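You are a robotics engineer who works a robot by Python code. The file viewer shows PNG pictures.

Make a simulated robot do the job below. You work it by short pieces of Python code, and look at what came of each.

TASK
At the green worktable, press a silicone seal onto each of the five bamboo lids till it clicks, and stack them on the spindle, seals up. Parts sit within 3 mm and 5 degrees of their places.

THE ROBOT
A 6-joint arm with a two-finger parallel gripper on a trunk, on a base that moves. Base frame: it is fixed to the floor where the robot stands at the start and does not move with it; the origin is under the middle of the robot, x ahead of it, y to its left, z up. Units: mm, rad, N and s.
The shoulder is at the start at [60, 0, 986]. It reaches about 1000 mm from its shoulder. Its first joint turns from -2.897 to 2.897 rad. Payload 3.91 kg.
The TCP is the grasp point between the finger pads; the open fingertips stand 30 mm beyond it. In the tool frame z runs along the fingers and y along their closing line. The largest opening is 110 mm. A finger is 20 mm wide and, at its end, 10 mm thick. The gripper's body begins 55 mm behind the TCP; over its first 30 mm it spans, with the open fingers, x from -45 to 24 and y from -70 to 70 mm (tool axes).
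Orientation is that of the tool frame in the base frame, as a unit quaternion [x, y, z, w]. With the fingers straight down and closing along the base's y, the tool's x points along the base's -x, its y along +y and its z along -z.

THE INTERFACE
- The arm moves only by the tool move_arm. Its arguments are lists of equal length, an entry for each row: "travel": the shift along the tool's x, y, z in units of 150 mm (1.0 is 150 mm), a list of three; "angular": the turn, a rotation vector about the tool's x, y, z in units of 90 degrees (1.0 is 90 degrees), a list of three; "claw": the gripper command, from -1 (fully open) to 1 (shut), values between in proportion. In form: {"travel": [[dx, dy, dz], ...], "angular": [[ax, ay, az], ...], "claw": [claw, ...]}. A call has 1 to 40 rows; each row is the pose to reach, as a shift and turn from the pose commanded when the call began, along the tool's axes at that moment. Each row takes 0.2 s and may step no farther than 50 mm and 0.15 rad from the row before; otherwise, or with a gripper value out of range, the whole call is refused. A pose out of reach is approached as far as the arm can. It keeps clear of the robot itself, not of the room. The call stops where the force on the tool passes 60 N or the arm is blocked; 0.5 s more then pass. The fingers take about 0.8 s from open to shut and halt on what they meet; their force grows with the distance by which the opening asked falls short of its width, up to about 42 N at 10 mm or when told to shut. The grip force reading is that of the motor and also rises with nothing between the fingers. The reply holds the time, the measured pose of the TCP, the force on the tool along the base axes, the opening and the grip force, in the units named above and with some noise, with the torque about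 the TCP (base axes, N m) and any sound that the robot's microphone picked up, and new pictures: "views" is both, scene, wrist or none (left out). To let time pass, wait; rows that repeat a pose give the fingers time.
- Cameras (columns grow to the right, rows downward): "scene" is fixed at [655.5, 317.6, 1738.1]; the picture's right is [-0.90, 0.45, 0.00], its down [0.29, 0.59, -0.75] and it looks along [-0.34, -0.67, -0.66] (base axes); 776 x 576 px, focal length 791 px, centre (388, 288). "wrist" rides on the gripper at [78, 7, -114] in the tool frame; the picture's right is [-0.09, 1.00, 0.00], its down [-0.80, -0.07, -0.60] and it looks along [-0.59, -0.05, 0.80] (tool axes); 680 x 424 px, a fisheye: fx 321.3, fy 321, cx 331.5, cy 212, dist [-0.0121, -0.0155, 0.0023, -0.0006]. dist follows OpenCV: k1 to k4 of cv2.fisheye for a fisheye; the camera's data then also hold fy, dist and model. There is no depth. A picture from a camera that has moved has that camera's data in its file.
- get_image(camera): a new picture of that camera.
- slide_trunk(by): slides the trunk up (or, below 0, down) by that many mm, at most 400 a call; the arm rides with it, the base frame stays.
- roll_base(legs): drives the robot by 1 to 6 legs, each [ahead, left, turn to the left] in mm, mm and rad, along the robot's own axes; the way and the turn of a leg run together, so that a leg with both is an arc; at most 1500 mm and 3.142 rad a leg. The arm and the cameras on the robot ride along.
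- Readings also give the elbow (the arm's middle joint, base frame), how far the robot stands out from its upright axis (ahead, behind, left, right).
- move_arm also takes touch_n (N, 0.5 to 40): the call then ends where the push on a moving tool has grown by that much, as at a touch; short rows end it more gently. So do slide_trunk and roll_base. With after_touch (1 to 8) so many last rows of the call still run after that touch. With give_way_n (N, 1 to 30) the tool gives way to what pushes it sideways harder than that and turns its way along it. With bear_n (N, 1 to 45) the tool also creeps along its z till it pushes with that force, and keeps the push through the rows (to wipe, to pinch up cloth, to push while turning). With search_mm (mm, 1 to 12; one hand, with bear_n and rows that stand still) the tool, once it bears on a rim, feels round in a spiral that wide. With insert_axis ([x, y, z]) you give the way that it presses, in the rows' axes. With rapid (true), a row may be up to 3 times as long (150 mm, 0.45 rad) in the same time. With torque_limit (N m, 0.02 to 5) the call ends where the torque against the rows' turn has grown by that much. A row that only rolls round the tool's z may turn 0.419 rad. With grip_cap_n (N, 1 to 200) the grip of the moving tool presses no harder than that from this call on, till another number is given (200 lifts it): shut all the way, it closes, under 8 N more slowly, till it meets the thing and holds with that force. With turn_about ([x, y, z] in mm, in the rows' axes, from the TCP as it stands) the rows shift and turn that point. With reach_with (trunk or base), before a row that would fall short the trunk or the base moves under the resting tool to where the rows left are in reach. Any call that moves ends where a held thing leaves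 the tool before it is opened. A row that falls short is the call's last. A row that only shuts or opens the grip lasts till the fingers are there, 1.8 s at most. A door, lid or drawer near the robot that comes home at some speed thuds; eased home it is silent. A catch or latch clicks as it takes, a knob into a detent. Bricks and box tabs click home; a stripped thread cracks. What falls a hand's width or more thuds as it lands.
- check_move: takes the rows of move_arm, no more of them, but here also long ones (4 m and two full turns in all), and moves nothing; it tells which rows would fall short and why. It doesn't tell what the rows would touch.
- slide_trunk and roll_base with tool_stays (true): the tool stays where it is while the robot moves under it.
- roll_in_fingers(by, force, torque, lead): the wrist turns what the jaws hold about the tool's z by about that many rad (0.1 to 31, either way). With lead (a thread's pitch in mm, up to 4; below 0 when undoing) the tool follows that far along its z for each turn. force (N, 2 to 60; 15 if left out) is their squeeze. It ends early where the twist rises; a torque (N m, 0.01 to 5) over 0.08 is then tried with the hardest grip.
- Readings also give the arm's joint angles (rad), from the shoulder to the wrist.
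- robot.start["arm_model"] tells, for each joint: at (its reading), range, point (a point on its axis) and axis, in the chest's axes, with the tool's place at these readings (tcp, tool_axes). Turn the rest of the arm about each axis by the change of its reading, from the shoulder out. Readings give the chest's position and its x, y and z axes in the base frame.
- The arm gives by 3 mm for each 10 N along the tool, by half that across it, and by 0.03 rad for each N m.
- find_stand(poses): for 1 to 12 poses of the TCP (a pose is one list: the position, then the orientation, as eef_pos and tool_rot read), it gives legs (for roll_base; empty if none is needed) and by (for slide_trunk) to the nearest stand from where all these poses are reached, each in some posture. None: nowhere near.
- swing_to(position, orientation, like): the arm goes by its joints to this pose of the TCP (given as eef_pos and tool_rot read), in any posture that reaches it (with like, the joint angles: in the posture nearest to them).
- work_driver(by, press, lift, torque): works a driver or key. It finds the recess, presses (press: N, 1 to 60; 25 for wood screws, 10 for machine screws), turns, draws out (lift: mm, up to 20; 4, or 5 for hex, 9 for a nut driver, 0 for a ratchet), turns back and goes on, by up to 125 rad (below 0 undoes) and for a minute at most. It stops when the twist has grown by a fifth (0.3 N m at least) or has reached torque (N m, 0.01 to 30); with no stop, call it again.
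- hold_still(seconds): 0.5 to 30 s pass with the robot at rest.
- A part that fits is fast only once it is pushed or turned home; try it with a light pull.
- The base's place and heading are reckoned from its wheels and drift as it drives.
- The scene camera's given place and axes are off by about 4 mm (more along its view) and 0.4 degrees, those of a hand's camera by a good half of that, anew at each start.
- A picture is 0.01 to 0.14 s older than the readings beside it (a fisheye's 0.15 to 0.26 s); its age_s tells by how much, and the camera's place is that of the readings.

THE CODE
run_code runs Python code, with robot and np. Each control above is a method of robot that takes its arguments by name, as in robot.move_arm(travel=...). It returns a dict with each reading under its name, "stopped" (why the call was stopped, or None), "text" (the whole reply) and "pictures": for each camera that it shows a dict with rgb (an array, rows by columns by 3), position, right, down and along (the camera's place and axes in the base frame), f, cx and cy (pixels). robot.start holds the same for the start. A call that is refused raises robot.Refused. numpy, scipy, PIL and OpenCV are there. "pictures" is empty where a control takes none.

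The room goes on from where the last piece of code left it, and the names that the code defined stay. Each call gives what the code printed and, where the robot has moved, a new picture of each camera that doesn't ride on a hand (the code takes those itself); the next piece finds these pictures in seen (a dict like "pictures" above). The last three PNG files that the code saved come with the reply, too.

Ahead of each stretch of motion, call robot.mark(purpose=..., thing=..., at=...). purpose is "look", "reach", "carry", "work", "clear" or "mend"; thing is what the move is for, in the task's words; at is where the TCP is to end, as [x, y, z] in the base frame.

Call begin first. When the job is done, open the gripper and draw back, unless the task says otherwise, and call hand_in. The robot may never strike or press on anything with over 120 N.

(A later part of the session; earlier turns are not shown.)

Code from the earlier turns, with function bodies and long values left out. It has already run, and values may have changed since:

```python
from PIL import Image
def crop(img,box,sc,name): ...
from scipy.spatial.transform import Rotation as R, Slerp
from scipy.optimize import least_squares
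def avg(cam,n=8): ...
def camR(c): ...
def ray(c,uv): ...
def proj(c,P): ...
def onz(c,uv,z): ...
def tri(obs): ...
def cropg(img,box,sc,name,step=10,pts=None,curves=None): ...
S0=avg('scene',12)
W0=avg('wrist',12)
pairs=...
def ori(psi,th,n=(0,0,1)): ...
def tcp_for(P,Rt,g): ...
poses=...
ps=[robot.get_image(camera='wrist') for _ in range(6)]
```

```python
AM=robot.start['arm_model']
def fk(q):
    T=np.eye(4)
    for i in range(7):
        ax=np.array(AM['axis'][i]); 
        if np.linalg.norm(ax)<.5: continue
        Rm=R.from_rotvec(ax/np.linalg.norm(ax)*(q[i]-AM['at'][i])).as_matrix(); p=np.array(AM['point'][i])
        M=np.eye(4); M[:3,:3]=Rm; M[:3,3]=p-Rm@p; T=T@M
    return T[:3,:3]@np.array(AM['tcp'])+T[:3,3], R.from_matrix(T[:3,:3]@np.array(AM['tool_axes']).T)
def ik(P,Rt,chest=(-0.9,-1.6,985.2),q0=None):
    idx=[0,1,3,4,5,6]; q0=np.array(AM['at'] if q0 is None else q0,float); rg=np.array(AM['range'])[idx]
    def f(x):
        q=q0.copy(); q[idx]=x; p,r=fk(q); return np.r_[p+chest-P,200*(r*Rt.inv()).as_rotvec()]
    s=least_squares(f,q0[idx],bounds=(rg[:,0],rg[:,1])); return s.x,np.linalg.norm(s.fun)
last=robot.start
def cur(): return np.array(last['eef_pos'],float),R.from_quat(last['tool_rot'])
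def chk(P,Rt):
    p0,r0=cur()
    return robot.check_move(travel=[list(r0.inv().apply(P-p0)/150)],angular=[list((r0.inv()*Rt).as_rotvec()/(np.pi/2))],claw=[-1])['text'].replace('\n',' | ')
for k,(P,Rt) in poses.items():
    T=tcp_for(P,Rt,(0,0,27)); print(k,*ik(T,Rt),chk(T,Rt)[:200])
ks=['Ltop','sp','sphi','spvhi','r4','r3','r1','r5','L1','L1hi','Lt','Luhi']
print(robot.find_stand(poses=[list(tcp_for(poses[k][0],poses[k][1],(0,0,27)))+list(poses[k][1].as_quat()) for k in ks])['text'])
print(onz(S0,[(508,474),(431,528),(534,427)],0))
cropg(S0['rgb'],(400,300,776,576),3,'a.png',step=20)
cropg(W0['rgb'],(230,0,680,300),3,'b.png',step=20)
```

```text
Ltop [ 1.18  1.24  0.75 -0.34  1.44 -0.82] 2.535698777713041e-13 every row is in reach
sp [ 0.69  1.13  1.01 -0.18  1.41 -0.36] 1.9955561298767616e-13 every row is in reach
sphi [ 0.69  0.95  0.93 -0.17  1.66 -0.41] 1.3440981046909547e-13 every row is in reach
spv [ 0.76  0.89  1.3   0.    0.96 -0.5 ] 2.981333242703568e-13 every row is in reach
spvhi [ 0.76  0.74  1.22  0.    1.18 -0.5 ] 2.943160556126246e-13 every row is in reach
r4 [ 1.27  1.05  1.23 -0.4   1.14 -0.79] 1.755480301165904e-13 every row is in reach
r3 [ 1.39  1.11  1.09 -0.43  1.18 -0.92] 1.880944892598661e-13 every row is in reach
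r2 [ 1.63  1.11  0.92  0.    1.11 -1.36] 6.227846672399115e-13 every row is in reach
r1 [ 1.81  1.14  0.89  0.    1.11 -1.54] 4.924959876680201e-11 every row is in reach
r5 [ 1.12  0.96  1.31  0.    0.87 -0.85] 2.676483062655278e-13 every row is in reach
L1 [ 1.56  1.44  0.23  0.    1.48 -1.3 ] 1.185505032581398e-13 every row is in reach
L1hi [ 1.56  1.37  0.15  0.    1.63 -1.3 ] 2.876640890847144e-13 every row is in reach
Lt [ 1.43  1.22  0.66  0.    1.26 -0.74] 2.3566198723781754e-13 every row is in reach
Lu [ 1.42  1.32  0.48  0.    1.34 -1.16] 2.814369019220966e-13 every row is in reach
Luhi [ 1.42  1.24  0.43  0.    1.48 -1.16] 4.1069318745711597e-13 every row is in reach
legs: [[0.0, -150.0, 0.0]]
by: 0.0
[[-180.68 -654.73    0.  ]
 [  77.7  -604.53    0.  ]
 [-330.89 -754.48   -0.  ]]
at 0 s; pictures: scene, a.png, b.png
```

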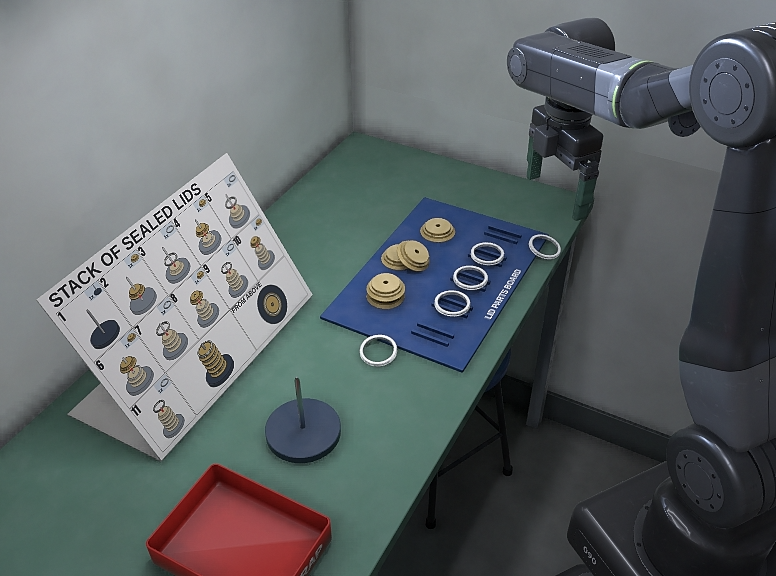

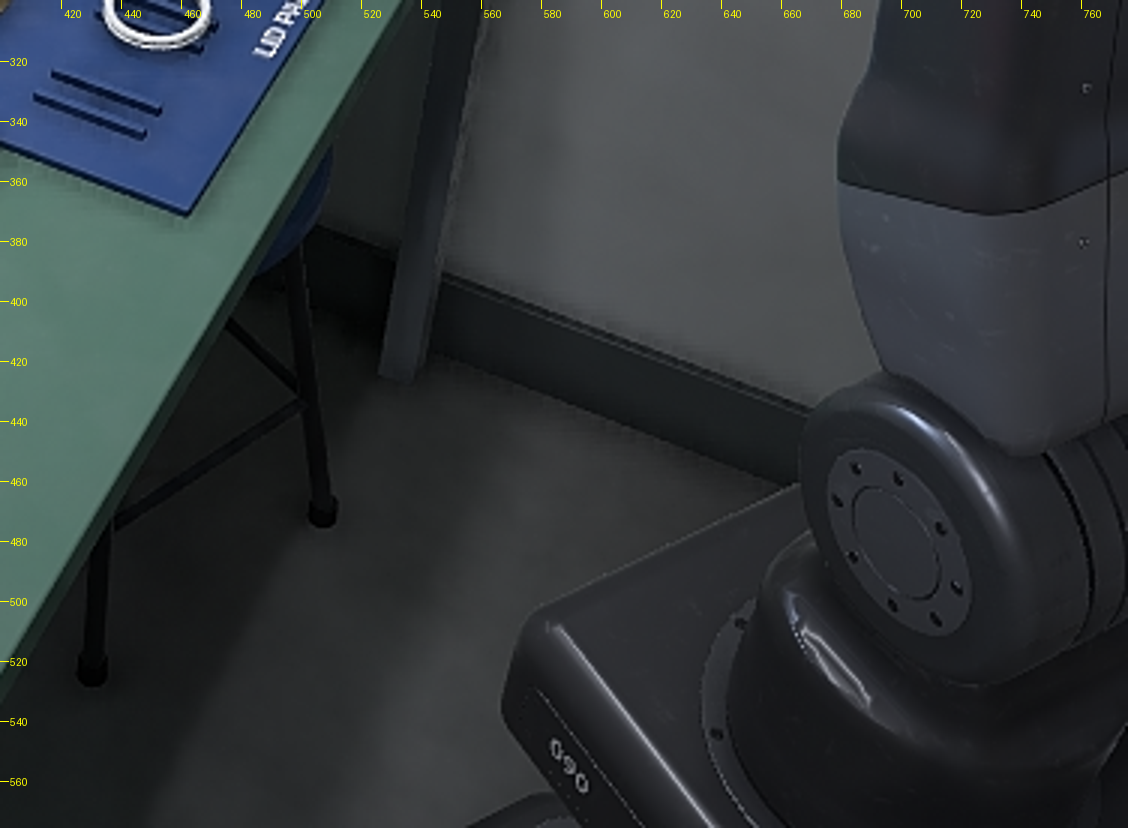

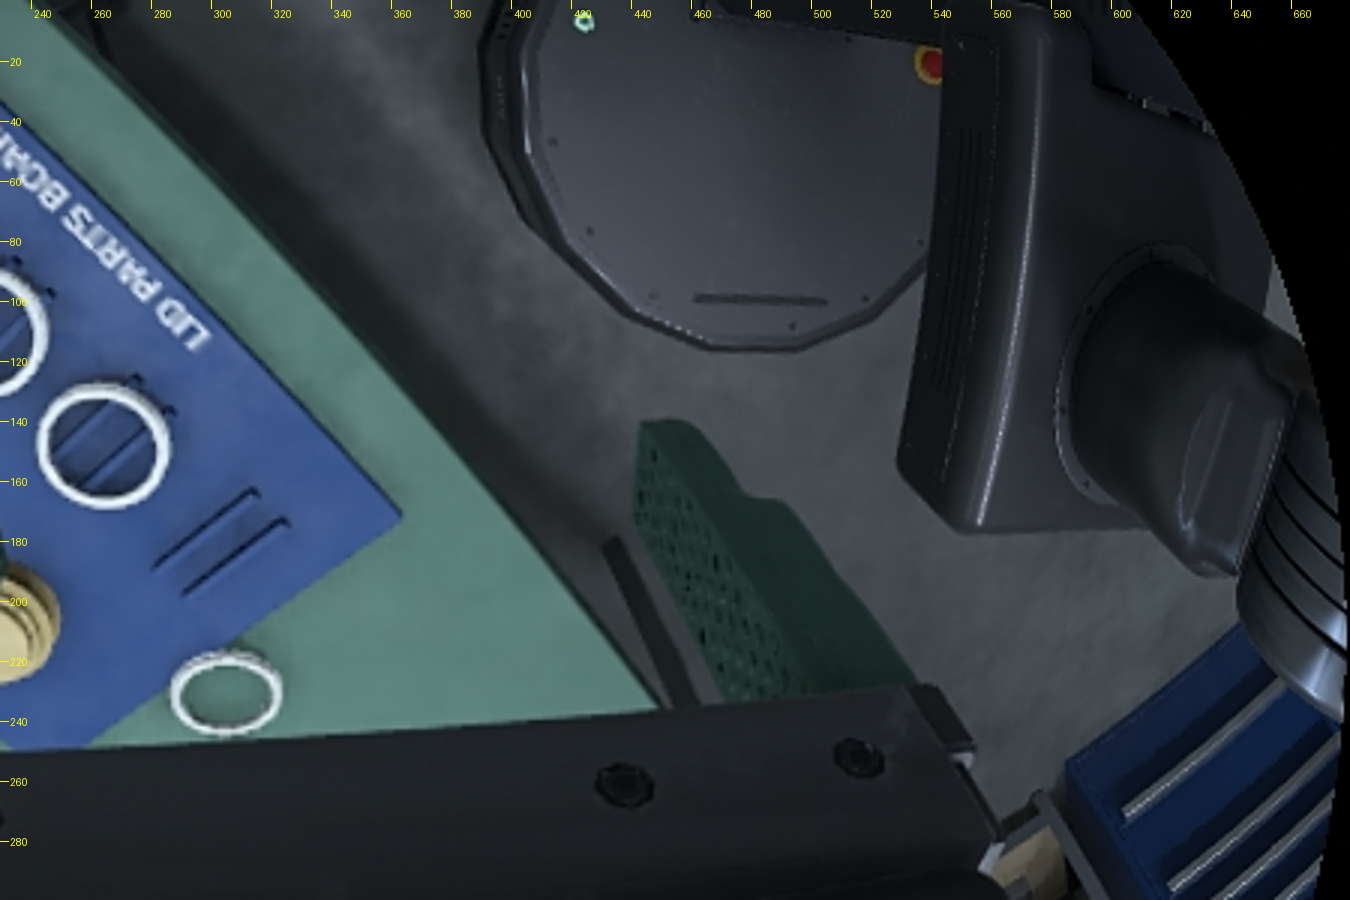

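```python
CLAW=[-1.0]; LOG=[]
def w2c(w): return float(np.clip(1-2*w/110,-1,1))
def plan(wps,start=None,smooth=True):
    # wps: (tcp, Rot, width or None, mm per row)
    p0,r0=start if start is not None else cur()
    T=[0]; X=[np.r_[0,0,0,0,0,0,CLAW[0]]]; pp,rp=p0,r0
    for P,Rt,w,v in wps:
        P=np.array(P,float)
        dt=max(np.linalg.norm(P-pp)/v,(rp.inv()*Rt).magnitude()/0.125,0.5)
        T.append(T[-1]+dt); X.append(np.r_[r0.inv().apply(P-p0),(r0.inv()*Rt).as_rotvec(),X[-1][6] if w is None else w2c(w)]); pp,rp=P,Rt
    X=np.array(X); n=int(np.ceil(T[-1])); t=np.linspace(0,T[-1],n+1)
    Y=np.stack([np.interp(t,T,X[:,j]) for j in range(7)],1)
    if smooth and n>1:
        Z=np.vstack([Y[:1],Y,Y[-1:],Y[-1:]]); Y=.25*Z[:-2]+.5*Z[1:-1]+.25*Z[2:]
    else: Y=Y[1:]
    return Y
def send(Y,quiet=False,**kw):
    global last
    r=robot.move_arm(travel=(Y[:,:3]/150).tolist(),angular=(Y[:,3:6]/(np.pi/2)).tolist(),claw=np.clip(Y[:,6],-1,1).tolist(),**kw)
    CLAW[0]=float(Y[-1,6]); last=r; LOG.append(r)
    if not quiet: show(r,len(Y))
    return r
def show(r,n=''):
    skip=('elbow','trunk travel','robot x','stands out','chest axes','joint angles','chest position')
    print(n,'rows:',' | '.join(l for l in r['text'].split('\n') if not l.startswith(skip)))
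def go(wps,start=None,smooth=True,**kw): return send(plan(wps,start,smooth),**kw)
RT=ori(165,25)
G=np.array([0,0,30.])
T=tcp_for((179,-653,850),RT,G)
robot.mark(purpose='reach',thing='bamboo lid on top of the pair',at=tcp_for((179,-653,790),RT,G).tolist())
go([(T+[-5,5,40],RT,92,45),(T,RT,92,30)])
print(T,RT.as_quat(),np.degrees((cur()[1]*RT.inv()).as_rotvec()))
W1=avg('wrist',8); S1=avg('scene',8); W1['r']=last; W0['r']=robot.start
cropg(W1['rgb'],(0,0,680,300),2,'a.png',step=20)
print(cur()[1].inv().apply(W1['position']-cur()[0]))
```

```text
11 rows: time: 3.4 | eef_pos: [192.6, -656.3, 876.7] | tool_rot: [0.128, 0.968, 0.03, -0.215] | contact_force: [0.6, -0.2, -0.3] | wrist_torque: [-0.02, 0.01, -0.04] | width: 94.3 | gripper_force: 0.1 | joints allow a turn about the tool's z of: [3.84, -2.094]
[ 191.25 -656.28  877.19] [ 0.13  0.97  0.03 -0.21] [ 0.19  0.02 -0.1 ]
[  78.14    7.06 -114.67]
at 3 s; pictures: scene, a.png
```

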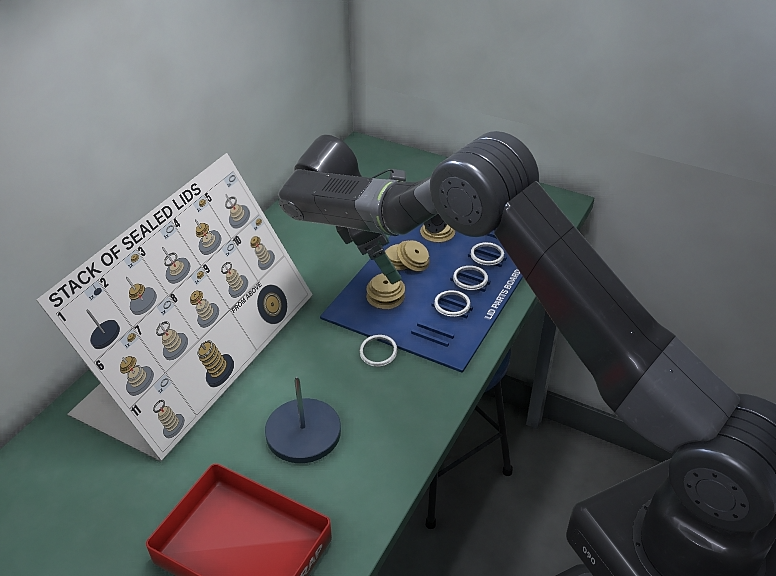

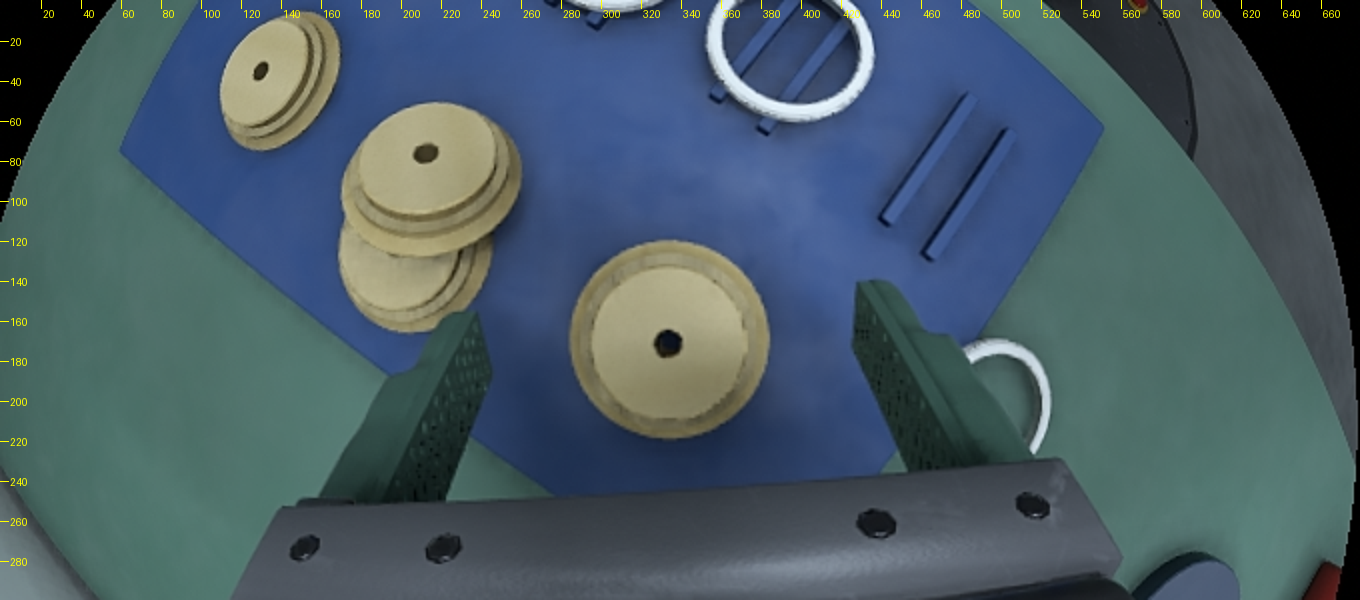

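```python
cropg(W1['rgb'],(100,0,280,200),6,'a.png')
cropg(W1['rgb'],(340,0,570,200),6,'b.png')
cropg(W1['rgb'],(540,250,680,424),6,'c.png')
```

```text
at 3 s; pictures: a.png, b.png, c.png
```

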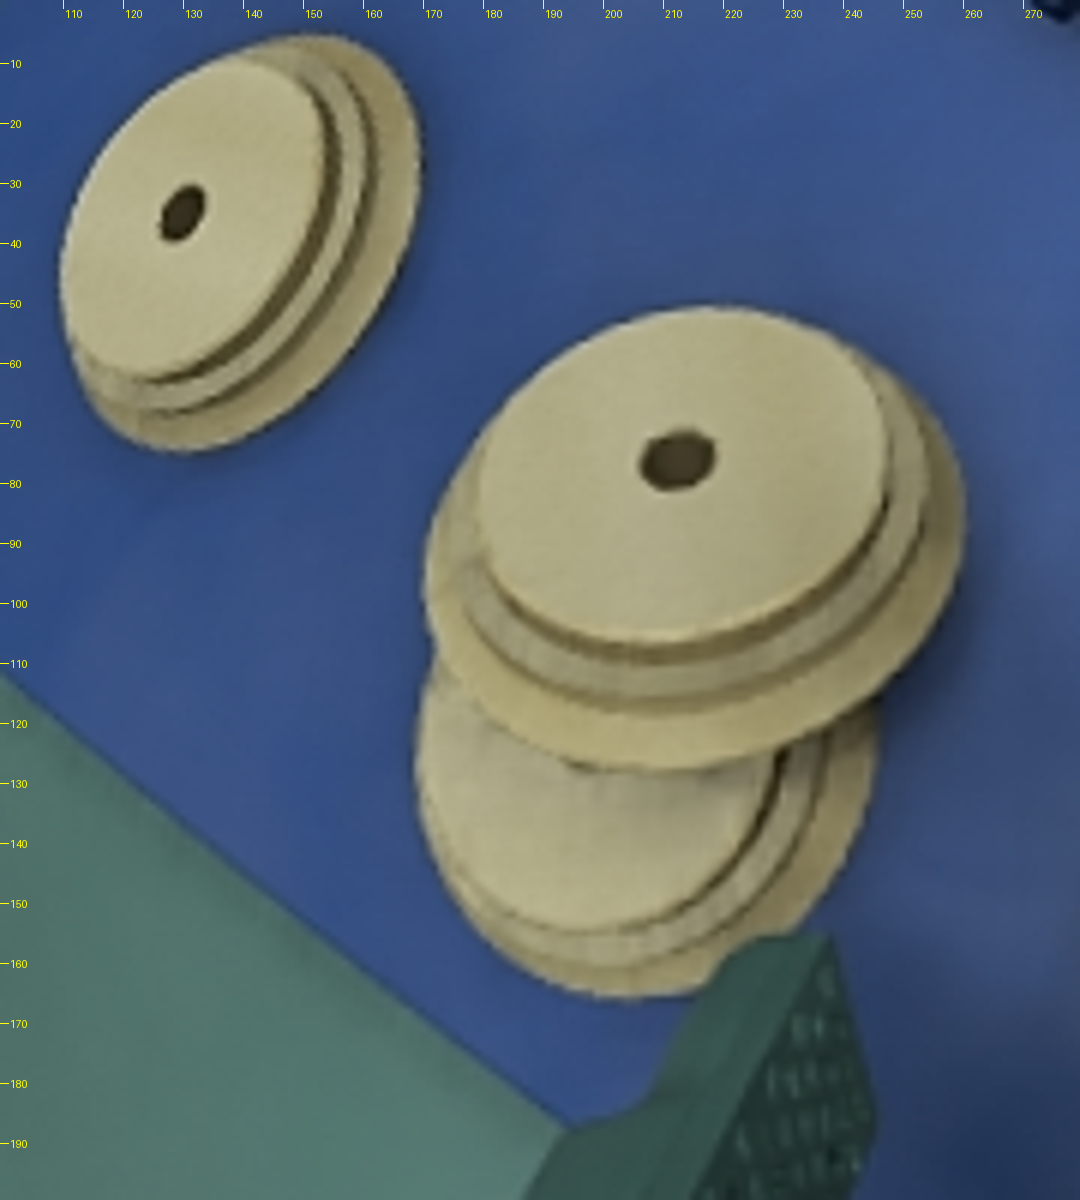

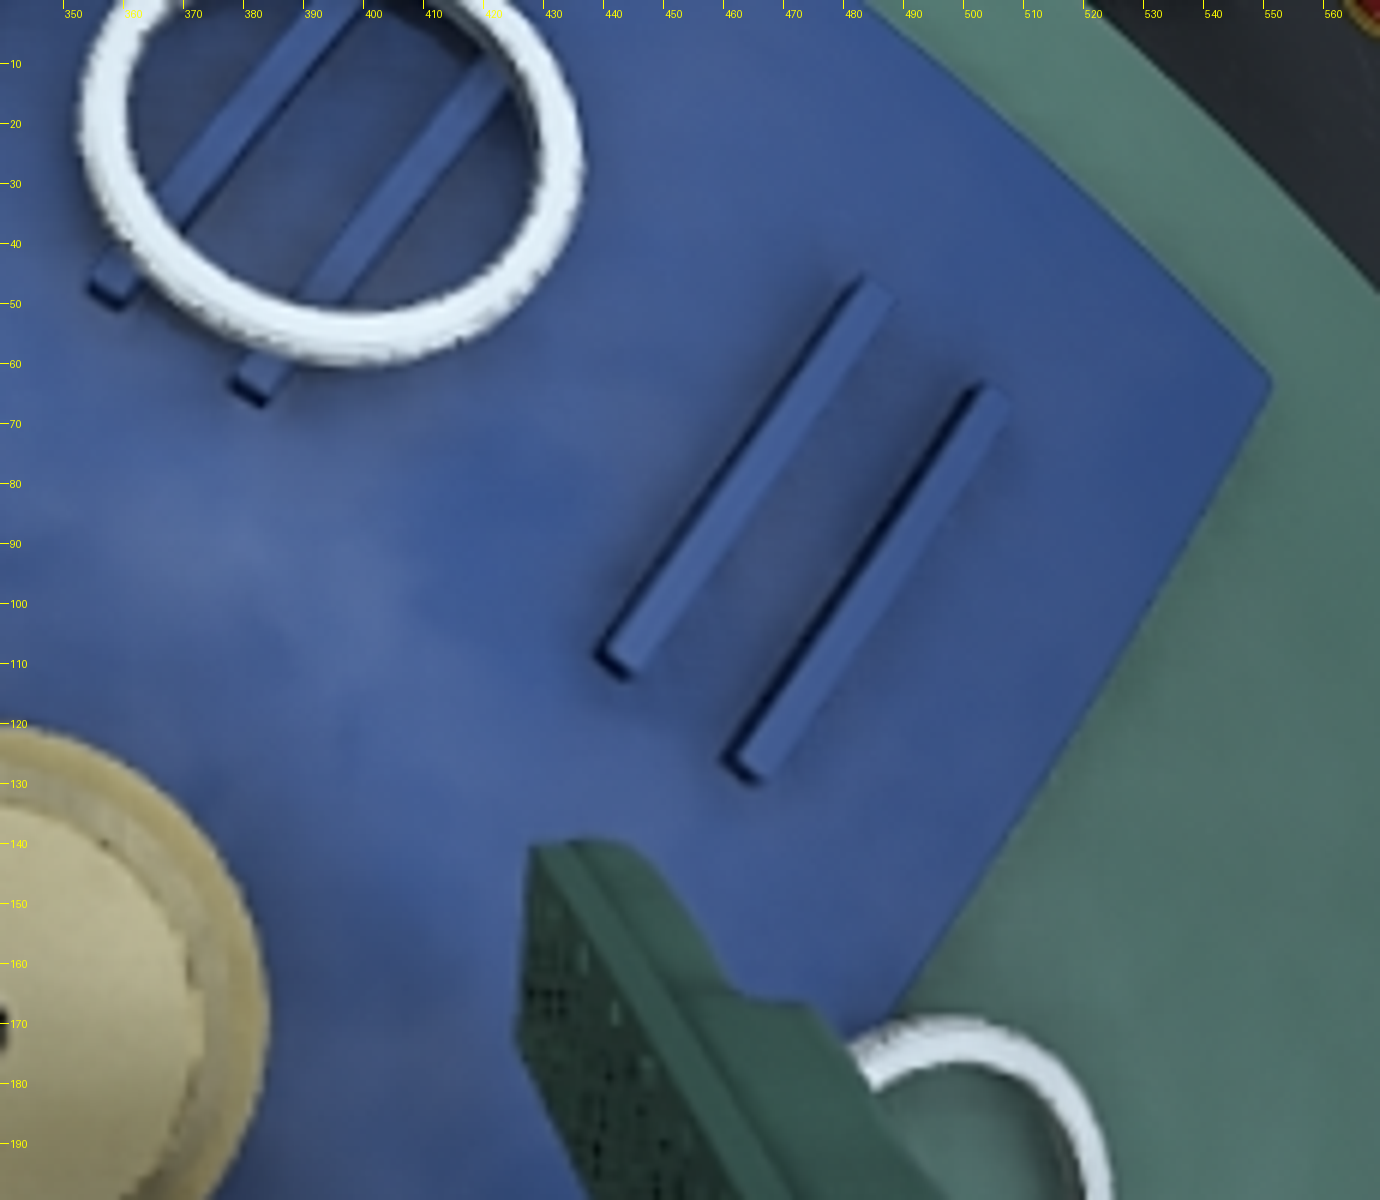

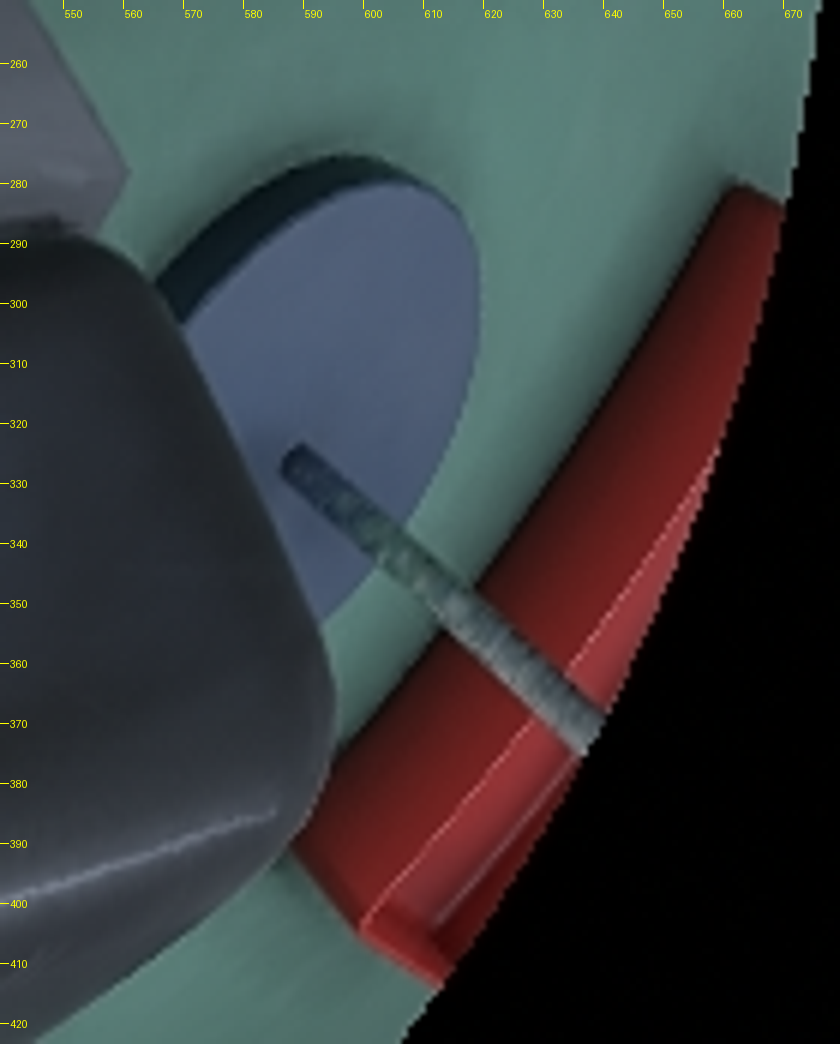

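```python
from scipy.ndimage import map_coordinates, gaussian_filter
def blob(c,uv,r):
    g=c['rgb'].astype(float)[...,:2].mean(2); u,v=uv
    for _ in range(3):
        yy,xx=np.mgrid[int(v-r-1):int(v+r+2),int(u-r-1):int(u+r+2)]; d=np.hypot(xx-u,yy-v); a=g[yy,xx]
        bg=np.median(a[(d>r-1.2)&(d<r+.3)]); lo=a[d<r].min(); lo=lo+.35*(bg-lo); hi=bg-.15*(bg-lo)
        wt=np.clip((hi-a)/(hi-lo),0,1)*(d<r); u=(wt*xx).sum()/wt.sum(); v=(wt*yy).sum()/wt.sum()
    return np.array([u,v])
p1,r1=cur()
TC=np.array([78.2,7.1,-113.8]); RC=r1.inv().as_matrix()@camR(W1)
RC0=R.from_quat(robot.start['tool_rot']).inv().as_matrix()@camR(W0)
print(np.round(RC.T,4).tolist(),np.round(RC0.T,4).tolist())
RC=R.from_matrix([RC,RC0]).mean().as_matrix()
def setcam(c,pos,M):
    o=dict(c); o['position']=pos; o['right'],o['down'],o['along']=M.T; return o
def corr(c,x):  # x: shift, rotvec(deg) in camera axes
    M=camR(c); return setcam(c,c['position']+M@x[:3],M@R.from_rotvec(np.radians(x[3:6])).as_matrix())
WT=setcam(W1,TC,RC)
V={'S':S0,'W0':W0,'W1':W1}
OB={'L1':{'S':blob(S0,(437.4,224.9),4.5),'W0':blob(W0,(125.3,119.3),5.5),'W1':blob(W1,(129.8,34.8),8)},
'Lt':{'S':blob(S0,(416.4,250.8),4.5),'W0':blob(W0,(173.2,165.1),6),'W1':blob(W1,(212.5,76.2),10)},
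'Ltop':{'S':blob(S0,(385.1,281.8),5),'W0':(223.6,214.7),'W1':blob(W1,(333.5,171.2),11)},
'bcn':{'S':(462.3,369.0),'W0':(363.8,172.6),'W1':(551.6,63)},
'bcf':{'S':(424.3,196.6),'W0':(76.8,111.5),'W1':(59.3,74.5)},
'foot':{'S':(302.1,426.3),'W1':(589,326.5)}}
FO=[((10,-47.15,30),(237.8,154.7)),((-10,-47.15,30),(245.8,186)),((10,47.15,30),(427.5,140.3)),((-10,47.15,30),(425.3,172.3)),
((10,-54.9,30),(223.8,156.5)),((-10,-54.9,30),(231.8,187)),((10,54.9,30),(443.3,140.3)),((-10,54.9,30),(441,171.5))]
for P,uv in FO: print(P,proj(WT,P)[0]-uv)
def BA(usef=True):
    ks=list(OB); ws=[k for k in V if k!='S']
    P0=np.array([tri([(V[v],uv) for v,uv in OB[k].items()])[0] for k in ks])
    def cams(x):
        C={'S':corr(V['S'],x[:6])}
        for i,w in enumerate(ws): C[w]=corr(corr(V[w],x[6:12]),x[12+6*i:18+6*i])
        return C
    n=12+6*len(ws)
    def f(x):
        C=cams(x); P=x[n:].reshape(-1,3); r=[x[:6]/[4,4,6,.4,.4,.4],x[6:12]/[2.2,2.2,3,.22,.22,.22],x[12:n]/np.tile([.5,.5,.5,.08,.08,.08],len(ws))]
        for k,p in zip(ks,P):
            for v,uv in OB[k].items(): r.append((proj(C[v],p)[0]-uv)/(0.2 if k[0]=='L' else .5))
        if usef:
            c=corr(WT,x[6:12])
            for p,uv in FO: r.append((proj(c,p)[0]-uv)/.8)
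        return np.concatenate(r)
    s=least_squares(f,np.r_[np.zeros(n),P0.ravel()]); sd=np.sqrt(np.diag(np.linalg.inv(s.jac.T@s.jac)))
    print('cost',s.cost,'scene',s.x[:6],'wrist',s.x[6:12],sd[6:12]); print(s.x[12:n].reshape(-1,6))
    for k,p,e in zip(ks,s.x[n:].reshape(-1,3),sd[n:].reshape(-1,3)): print(k,p,e)
    return s.x,cams(s.x)
x,C=BA(False); x,C=BA(True)
```

```text
[[-0.088, 0.9961, 0.0016], [-0.8009, -0.0698, -0.5947], [-0.5922, -0.0536, 0.804]] [[-0.0887, 0.9961, -0.0004], [-0.8002, -0.0715, -0.5955], [-0.5932, -0.0525, 0.8034]]
(10, -47.15, 30) [0.54 4.59]
(-10, -47.15, 30) [1.05 5.61]
(10, 47.15, 30) [-4.18  4.29]
(-10, 47.15, 30) [-4.06  6.3 ]
(10, -54.9, 30) [0.81 4.47]
(-10, -54.9, 30) [1.94 5.82]
(10, 54.9, 30) [-5.43  3.75]
(-10, 54.9, 30) [-6.    6.32]
cost 3.3378823627188687 scene [-1.35 -0.49  2.76 -0.2  -0.33  0.2 ] wrist [ 0.24  1.29  2.16 -0.11  0.06 -0.21] [2.   1.87 2.29 0.16 0.14 0.17]
[[ 0.11  0.17 -0.09 -0.02  0.01 -0.04]
 [-0.1  -0.1   0.15  0.01  0.    0.01]]
L1 [   9.28 -781.73  784.52] [1.71 2.32 2.23]
Lt [  93.19 -713.39  797.65] [1.79 2.2  2.19]
Ltop [ 187.55 -655.65  801.46] [1.89 2.17 2.25]
bcn [ 153.94 -435.74  767.35] [2.05 2.32 2.25]
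bcf [ -27.1  -904.12  764.98] [1.88 2.91 2.66]
foot [ 437.67 -436.38  775.95] [2.43 2.58 2.63]
cost 21.099589660073065 scene [-1.96 -0.46  4.4  -0.23 -0.36  0.29] wrist [-1.03  1.82  4.84 -0.07  0.02 -0.12] [0.43 0.43 0.47 0.15 0.13 0.12]
[[ 0.07 -0.02 -0.09  0.02 -0.   -0.03]
 [-0.01  0.05  0.06 -0.    0.01  0.01]]
L1 [   9.87 -782.91  782.62] [0.74 0.93 1.19]
Lt [  93.8  -714.76  795.76] [0.63 0.69 1.1 ]
Ltop [ 188.08 -657.25  799.54] [0.64 0.59 1.11]
bcn [ 154.84 -437.46  765.25] [0.89 0.93 1.2 ]
bcf [ -26.69 -905.18  763.05] [1.17 1.87 1.83]
foot [ 438.33 -438.59  773.66] [1.44 1.31 1.47]
at 3 s; pictures: none, as the robot has not moved
```

```python
def basis(n):
    n=np.array(n,float)/np.linalg.norm(n); a=np.cross([0,1,0],n); a/=np.linalg.norm(a); return a,np.cross(n,a),n
def circ(Cn,r,n=(0,0,1),t=None):
    a,b,n=basis(n); t=np.linspace(0,2*np.pi,73) if t is None else t
    return np.array(Cn)+r*(np.cos(t)[:,None]*a+np.sin(t)[:,None]*b)
# profile: along the radial line that faces the camera, rays as lines in (r,z)
def prof(c,top,n=(0,0,1),span=25):
    a,b,n=basis(n); d=c['position']-top; t0=np.arctan2(d@b,d@a); H=d@n; D=np.hypot(d@a,d@b)
    rs=np.arange(20,62,.5); g=c['rgb'].astype(float); out=[]
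    for r in rs:
        rr=min(r,25.5+(r-25.5)*.35); z=-(r-rr)*0  # same plane
        uv=proj(c,circ(top,r,n,t0+np.radians(np.linspace(-5,5,5))))
        out.append([map_coordinates(g[...,k],[uv[:,1],uv[:,0]],order=3).mean() for k in range(3)])
    return rs,np.array(out),D,H
P_L1=np.array([9.87,-782.91,782.62])
for v in ['S','W0','W1']:
    rs,o,D,H=prof(C[v],P_L1); print(v,round(D),round(H)); print(' '.join(f'{r:.1f}:{q[0]:.0f}' for r,q in zip(rs,o)))
ims=[cropg(S0['rgb'],(360,266,410,316),12,None,step=0),cropg(W1['rgb'],(102,2,177,77),8,None,step=0)]
o=Image.new('RGB',(1200,600)); o.paste(ims[0],(0,0)); o.paste(ims[1],(600,0)); o.save('a.png')
cropg(S0['rgb'],(115,265,165,325),14,'b.png',step=0)
```

```text
S 1272 953
20.0:180 20.5:181 21.0:183 21.5:184 22.0:185 22.5:187 23.0:188 23.5:188 24.0:188 24.5:187 25.0:183 25.5:178 26.0:170 26.5:159 27.0:146 27.5:131 28.0:115 28.5:100 29.0:86 29.5:75 30.0:67 30.5:62 31.0:62 31.5:67 32.0:76 32.5:90 33.0:109 33.5:132 34.0:155 34.5:177 35.0:194 35.5:204 36.0:204 36.5:194 37.0:175 37.5:152 38.0:127 38.5:103 39.0:84 39.5:72 40.0:67 40.5:69 41.0:75 41.5:85 42.0:96 42.5:108 43.0:121 43.5:132 44.0:142 44.5:150 45.0:156 45.5:160 46.0:160 46.5:158 47.0:155 47.5:153 48.0:151 48.5:152 49.0:155 49.5:161 50.0:168 50.5:173 51.0:175 51.5:172 52.0:163 52.5:147 53.0:126 53.5:103 54.0:80 54.5:59 55.0:43 55.5:34 56.0:31 56.5:32 57.0:36 57.5:41 58.0:46 58.5:49 59.0:50 59.5:50 60.0:50 60.5:48 61.0:47 61.5:45
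W0 333 399
20.0:177 20.5:177 21.0:178 21.5:179 22.0:180 22.5:181 23.0:181 23.5:181 24.0:180 24.5:175 25.0:165 25.5:149 26.0:129 26.5:107 27.0:86 27.5:72 28.0:64 28.5:65 29.0:72 29.5:85 30.0:100 30.5:115 31.0:128 31.5:139 32.0:144 32.5:146 33.0:142 33.5:133 34.0:119 34.5:105 35.0:92 35.5:84 36.0:83 36.5:88 37.0:99 37.5:111 38.0:122 38.5:130 39.0:135 39.5:138 40.0:138 40.5:139 41.0:139 41.5:140 42.0:140 42.5:140 43.0:138 43.5:132 44.0:123 44.5:110 45.0:94 45.5:78 46.0:64 46.5:55 47.0:50 47.5:48 48.0:48 48.5:48 49.0:47 49.5:47 50.0:47 50.5:47 51.0:47 51.5:48 52.0:48 52.5:49 53.0:49 53.5:49 54.0:50 54.5:50 55.0:50 55.5:51 56.0:51 56.5:51 57.0:52 57.5:52 58.0:53 58.5:53 59.0:53 59.5:54 60.0:54 60.5:54 61.0:55 61.5:55
W1 215 227
20.0:182 20.5:183 21.0:184 21.5:184 22.0:184 22.5:184 23.0:186 23.5:186 24.0:182 24.5:176 25.0:170 25.5:161 26.0:143 26.5:116 27.0:92 27.5:84 28.0:86 28.5:87 29.0:82 29.5:79 30.0:90 30.5:117 31.0:145 31.5:159 32.0:160 32.5:157 33.0:159 33.5:161 34.0:149 34.5:122 35.0:95 35.5:83 36.0:85 36.5:90 37.0:97 37.5:109 38.0:125 38.5:137 39.0:141 39.5:140 40.0:141 40.5:143 41.0:145 41.5:147 42.0:149 42.5:150 43.0:152 43.5:157 44.0:162 44.5:154 45.0:121 45.5:76 46.0:45 46.5:37 47.0:40 47.5:43 48.0:43 48.5:43 49.0:43 49.5:44 50.0:44 50.5:45 51.0:46 51.5:47 52.0:48 52.5:49 53.0:49 53.5:49 54.0:49 54.5:49 55.0:49 55.5:50 56.0:50 56.5:50 57.0:51 57.5:51 58.0:51 58.5:51 59.0:50 59.5:51 60.0:51 60.5:51 61.0:51 61.5:51
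at 3 s; pictures: a.png, b.png
```

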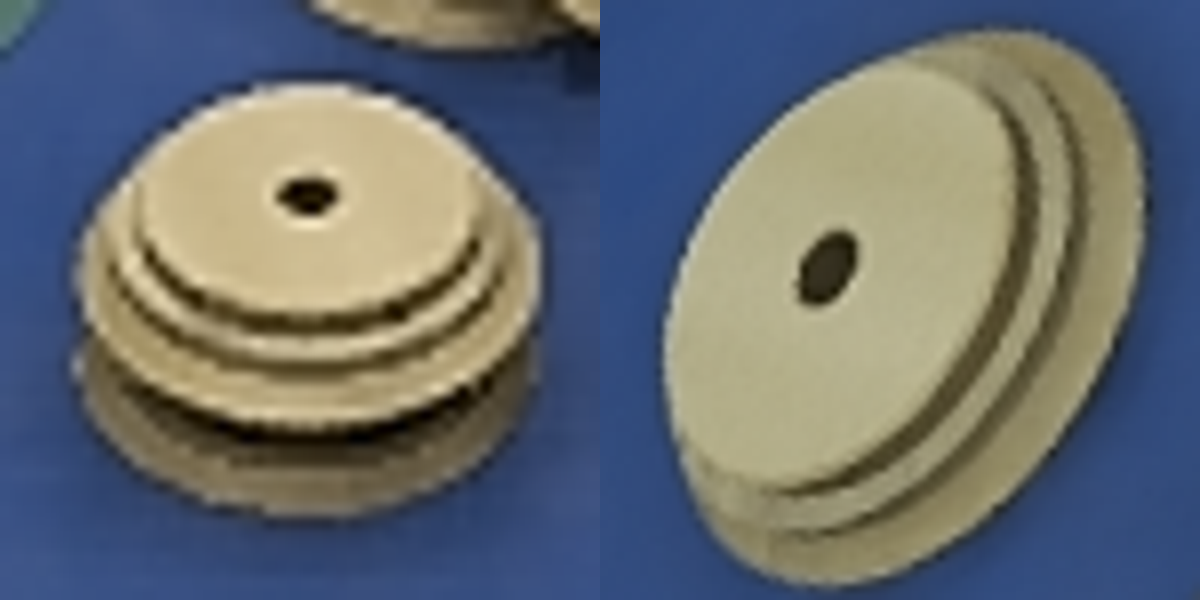

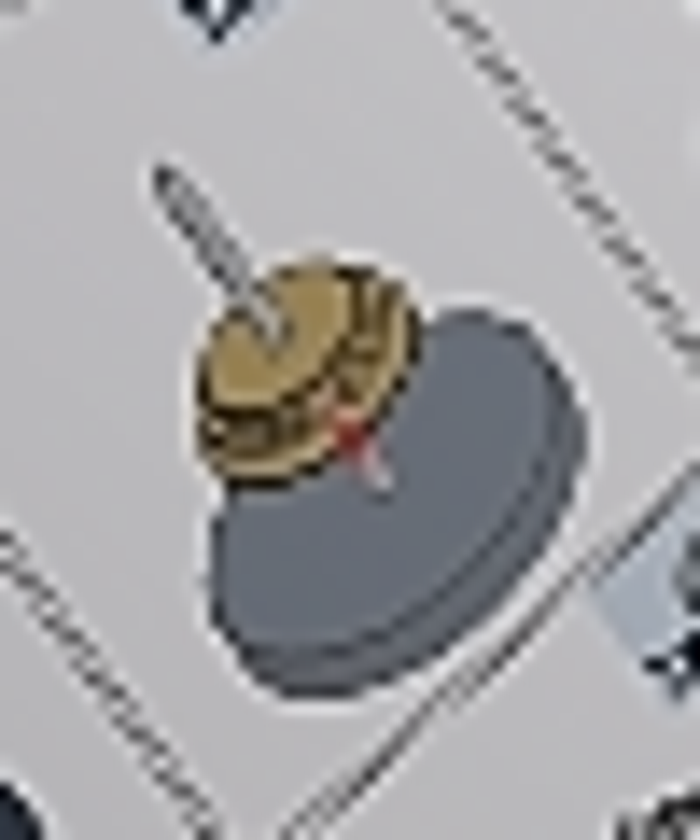

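```python
print(last['text'])
for _ in range(3):
    q=robot.get_image(camera='wrist')['pictures']['wrist']; print(q['position'],q['along']*100,q['age_s'])
print(W1['position'])
for r in (robot.start,last):
    p,Rr=fk(r['joint angles']); A=np.array(r['chest axes']).T
    print(A@p+r['chest position'],r['eef_pos'])
def toolpose(c):
    M=camR(c)@RC.T; return c['position']-M@TC,R.from_matrix(M)
print(toolpose(W0)[0],toolpose(W1)[0])
```

```text
time: 3.4
eef_pos: [192.6, -656.3, 876.7]
tool_rot: [0.128, 0.968, 0.03, -0.215]
contact_force: [0.6, -0.2, -0.3]
wrist_torque: [-0.02, 0.01, -0.04]
width: 94.3
gripper_force: 0.1
joint angles: [1.175, 1.157, 0.0, 0.731, -0.342, 1.532, -0.848]
elbow: [206.9, -345.8, 1205.1]
joints allow a turn about the tool's z of: [3.84, -2.094]
trunk travel left (down, up): [-401.0, 139.0]
robot x, y, heading: [1.3, 2.4, -0.003]
stands out: [388.0, 280.0, 280.0, 730.0]
chest position: [0.5, -2.5, 985.6]
chest axes: [[1.0, 0.0, -0.0004], [0.0, 1.0, 0.0025], [0.0004, -0.0025, 1.0]]
[ 172.9 -644.1 1013.7] [ 17.58  -9.99 -97.93] 0.233
[ 172.9 -644.1 1013.7] [ 17.58  -9.99 -97.93] 0.233
[ 172.9 -644.1 1013.7] [ 17.58  -9.99 -97.93] 0.233
[ 172.9 -644.1 1013.7]
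[ -10.15 -467.07 1072.05] [-10.4, -468.8, 1072.0]
[ 193.31 -654.74  878.7 ] [192.6, -656.3, 876.7]
[ -10.48 -469.49 1070.84] [ 192.9  -656.51  877.46]
at 3 s; pictures: none, as the robot has not moved
```

```python
XS=x[:6].copy(); XW=x[6:12].copy()
EST=[(np.array(last['eef_pos'])+toolpose(W1)[0])/2, R.concatenate([R.from_quat(last['tool_rot']),toolpose(W1)[1]]).mean()]
def cur(): return EST[0].copy(),EST[1]
PICS=[]
def snap(n=6):
    w=avg('wrist',n); s=avg('scene',n); w['r']=last; w['est']=cur(); PICS.append((w,s)); return w,s
def go(wps,smooth=True,contact=False,**kw):
    Y=plan(wps,None,smooth); r=send(Y,**kw)
    c=robot.get_image(camera='wrist')['pictures']['wrist']; pc,rc=toolpose(c)
    pm=(np.array(r['eef_pos'])+pc)/2; rm=R.concatenate([R.from_quat(r['tool_rot']),rc]).mean()
    pt,rt=np.array(wps[-1][0],float),wps[-1][1]
    print('   off: eef',np.array(r['eef_pos'])-pt,'cam',pc-pt,'deg',np.degrees((rm*rt.inv()).as_rotvec()))
    r['pm']=(pm,rm)
    if r['stopped']: EST[:]=[pm,rm]
    elif contact: EST[:]=[pt,rt]
    else: EST[:]=[(pm+pt)/2,R.concatenate([rm,rt]).mean()]
    return r
def wcam(w):
    p,r=w['est']; return corr(setcam(w,p+r.apply(TC),r.as_matrix()@RC),XW)
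def scam(s): return corr(s,XS)
def tcam(w): return corr(setcam(w,TC,RC),XW)
def lidcurves(c,top,n=(0,0,1)):
    n=np.array(n,float); return [proj(c,circ(top-n*d,r,n)) for r,d in [(4.6,0),(25.5,0),(29.5,6),(35,14)]]
PL=np.array([188.1,-657.2,799.5])
T=tcp_for(PL-[0,0,18],RT,(-3,0,30))
go([(T+[0,0,30],RT,86,25),(T,RT,86,18)])
W2,S2=snap()
cropg(W2['rgb'],(210,70,460,250),5,'a.png',curves=lidcurves(wcam(W2),PL))
cropg(S2['rgb'],(340,240,440,330),9,'b.png')
cropg(W2['rgb'],(0,0,680,424),2,'c.png',step=20)
```

```text
6 rows: time: 4.8 | eef_pos: [196.2, -657.8, 810.2] | tool_rot: [0.129, 0.968, 0.029, -0.213] | contact_force: [0.7, -0.3, -1.0] | wrist_torque: [-0.01, 0.0, 0.02] | width: 86.2 | gripper_force: 0.0 | joints allow a turn about the tool's z of: [3.84, -2.094]
   off: eef [-1.52  1.98  0.24] cam [-0.9   1.74  0.29] deg [ 0.07 -0.17 -0.16]
at 5 s; pictures: scene, a.png, b.png, c.png
```

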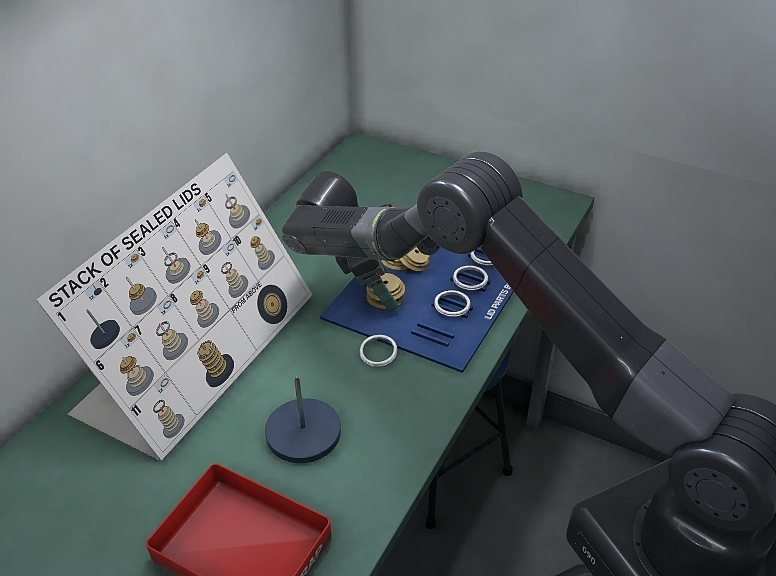

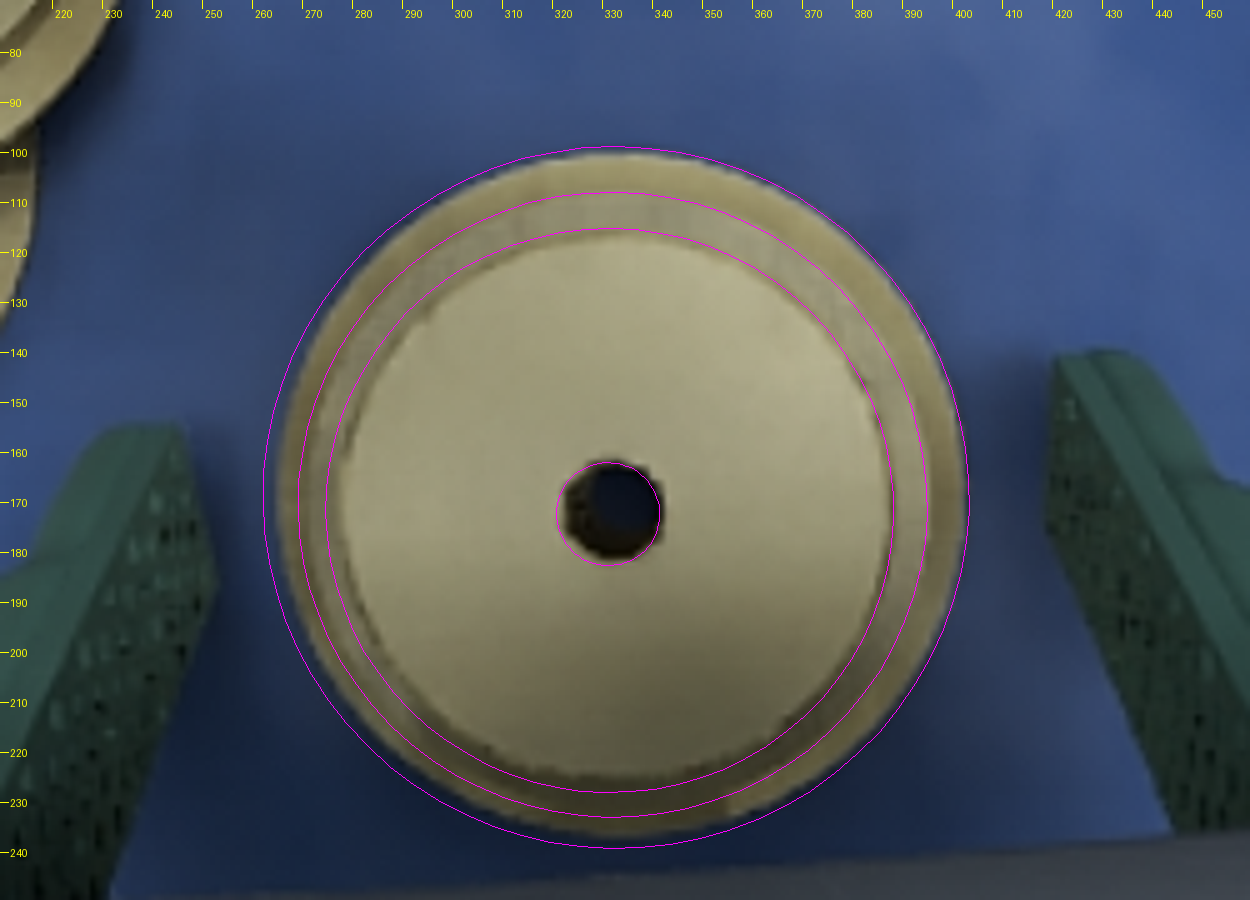

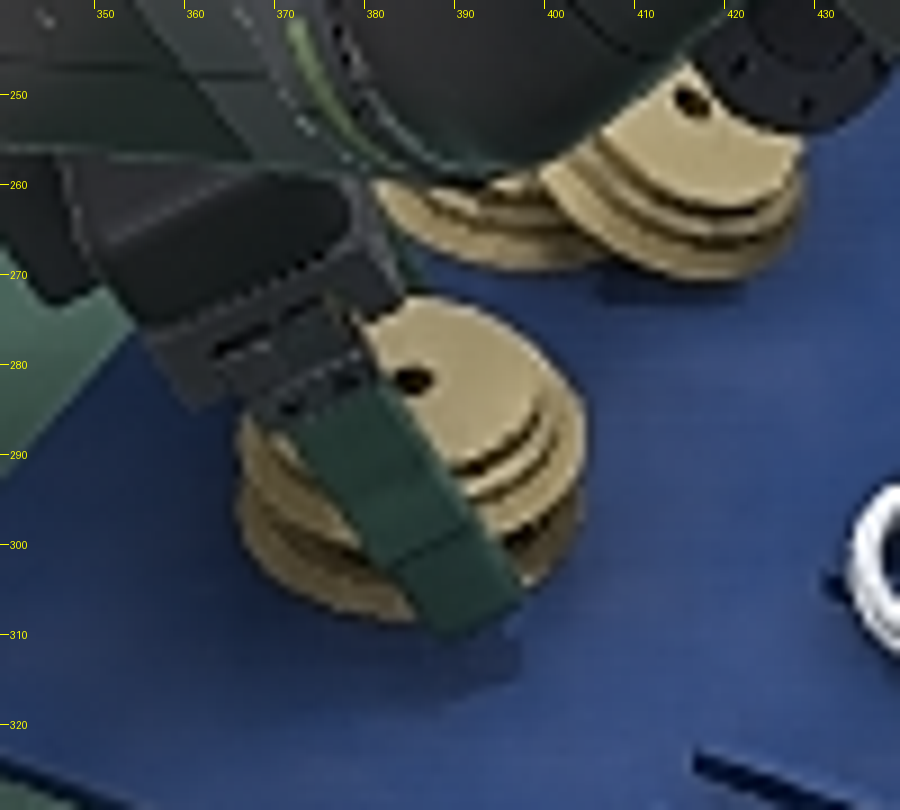

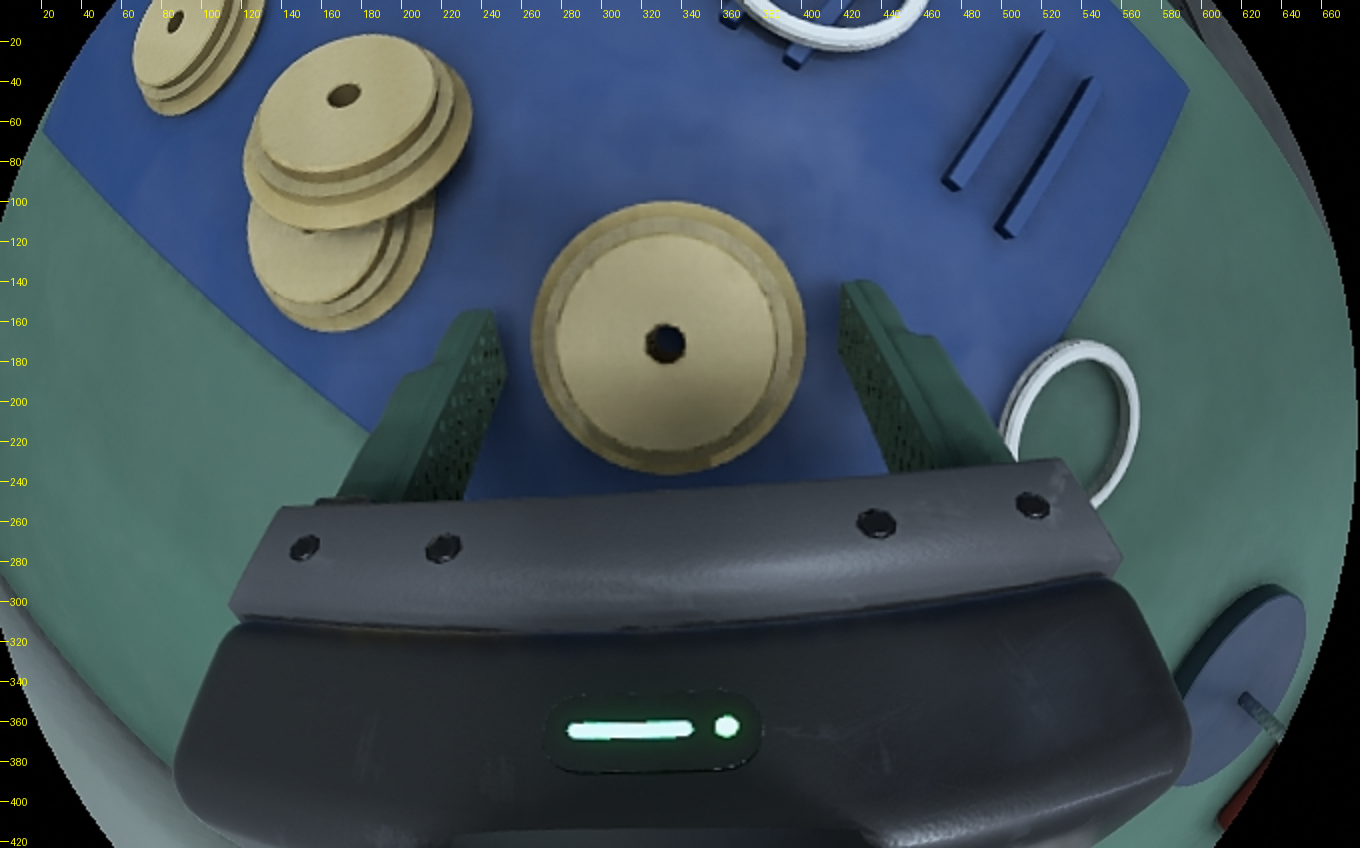

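```python
def feat(c,kind):
    a=c['rgb'].astype(float)
    return {'R':a[...,0],'RB':a[...,0]-a[...,2],'GB':a[...,1]-a[...,2],'G':a[...,1],'Y':a@[.3,.59,.11]}[kind]
def edges(F,uv,nrm,rng=4,pol=-1,minc=15):
    s=np.arange(-rng,rng+.01,.125); P=uv[:,None,:]+s[None,:,None]*nrm[:,None,:]
    I=map_coordinates(F,[P[...,1],P[...,0]],order=3,mode='nearest'); g=pol*(I[:,8:]-I[:,:-8]); ss=s[4:-4]
    i=g.argmax(1); m=g.max(1); ok=(m>minc)&(i>0)&(i<len(ss)-1)
    E=uv+ss[i][:,None]*nrm; ok&=(E[:,1]>2)&(E[:,0]>2)&(E[:,0]<F.shape[1]-3)&(E[:,1]<F.shape[0]-3)
    return E,ok
def outline(c,cen,kind='R',thr=None,rmax=90,n=120,rmin=12):
    F=feat(c,kind); t=np.linspace(0,2*np.pi,n,endpoint=False); d=np.stack([np.cos(t),np.sin(t)],1)
    s=np.arange(rmin,rmax,.25); P=np.array(cen)+s[None,:,None]*d[:,None,:]
    I=map_coordinates(feat(c,'RB'),[P[...,1],P[...,0]],order=1,mode='nearest'); i=(I<-3).argmax(1)
    E,ok=edges(F,np.array(cen)+s[i][:,None]*d,d,2.5,-1,12); return E[ok&(i>0)]
V['W2']=W2
OB['L1']['W2']=blob(W2,(87.3,10.3),8); OB['Lt']['W2']=blob(W2,(171.7,47.3),12); OB['Ltop']['W2']=blob(W2,(332,171.5),15)
OB['bcn']['W2']=(594.3,44.5); OB['bcf']['W2']=(21,64.7); OB['foot']['W2']=(621.7,349.3)
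x,C=BA(True)
Ot=outline(W2,(178,60),rmin=22)
cropg(W2['rgb'],(55,0,245,175),7,'a.png',step=0)
cropg(W2['rgb'],(360,0,600,260),5,'b.png',step=10)
```

```text
cost 37.568282892953675 scene [-2.36  1.08  0.56 -0.27 -0.34  0.3 ] wrist [-1.6   2.31  4.83  0.1   0.2  -0.07] [0.39 0.4  0.47 0.13 0.11 0.12]
[[ 0.21 -0.24 -0.15  0.05  0.02  0.02]
 [ 0.4  -0.29  1.56 -0.04  0.05  0.  ]
 [-0.54  0.58 -1.54  0.03 -0.03 -0.03]]
L1 [   9.22 -782.87  779.5 ] [0.62 0.73 0.94]
Lt [  93.51 -714.55  792.58] [0.49 0.52 0.87]
Ltop [ 188.22 -656.73  796.5 ] [0.44 0.42 0.94]
bcn [ 155.12 -435.61  762.68] [0.7  0.81 0.98]
bcf [ -27.36 -905.56  759.89] [1.08 1.55 1.48]
foot [ 439.74 -436.89  771.39] [1.25 1.12 1.26]
at 5 s; pictures: a.png, b.png
```

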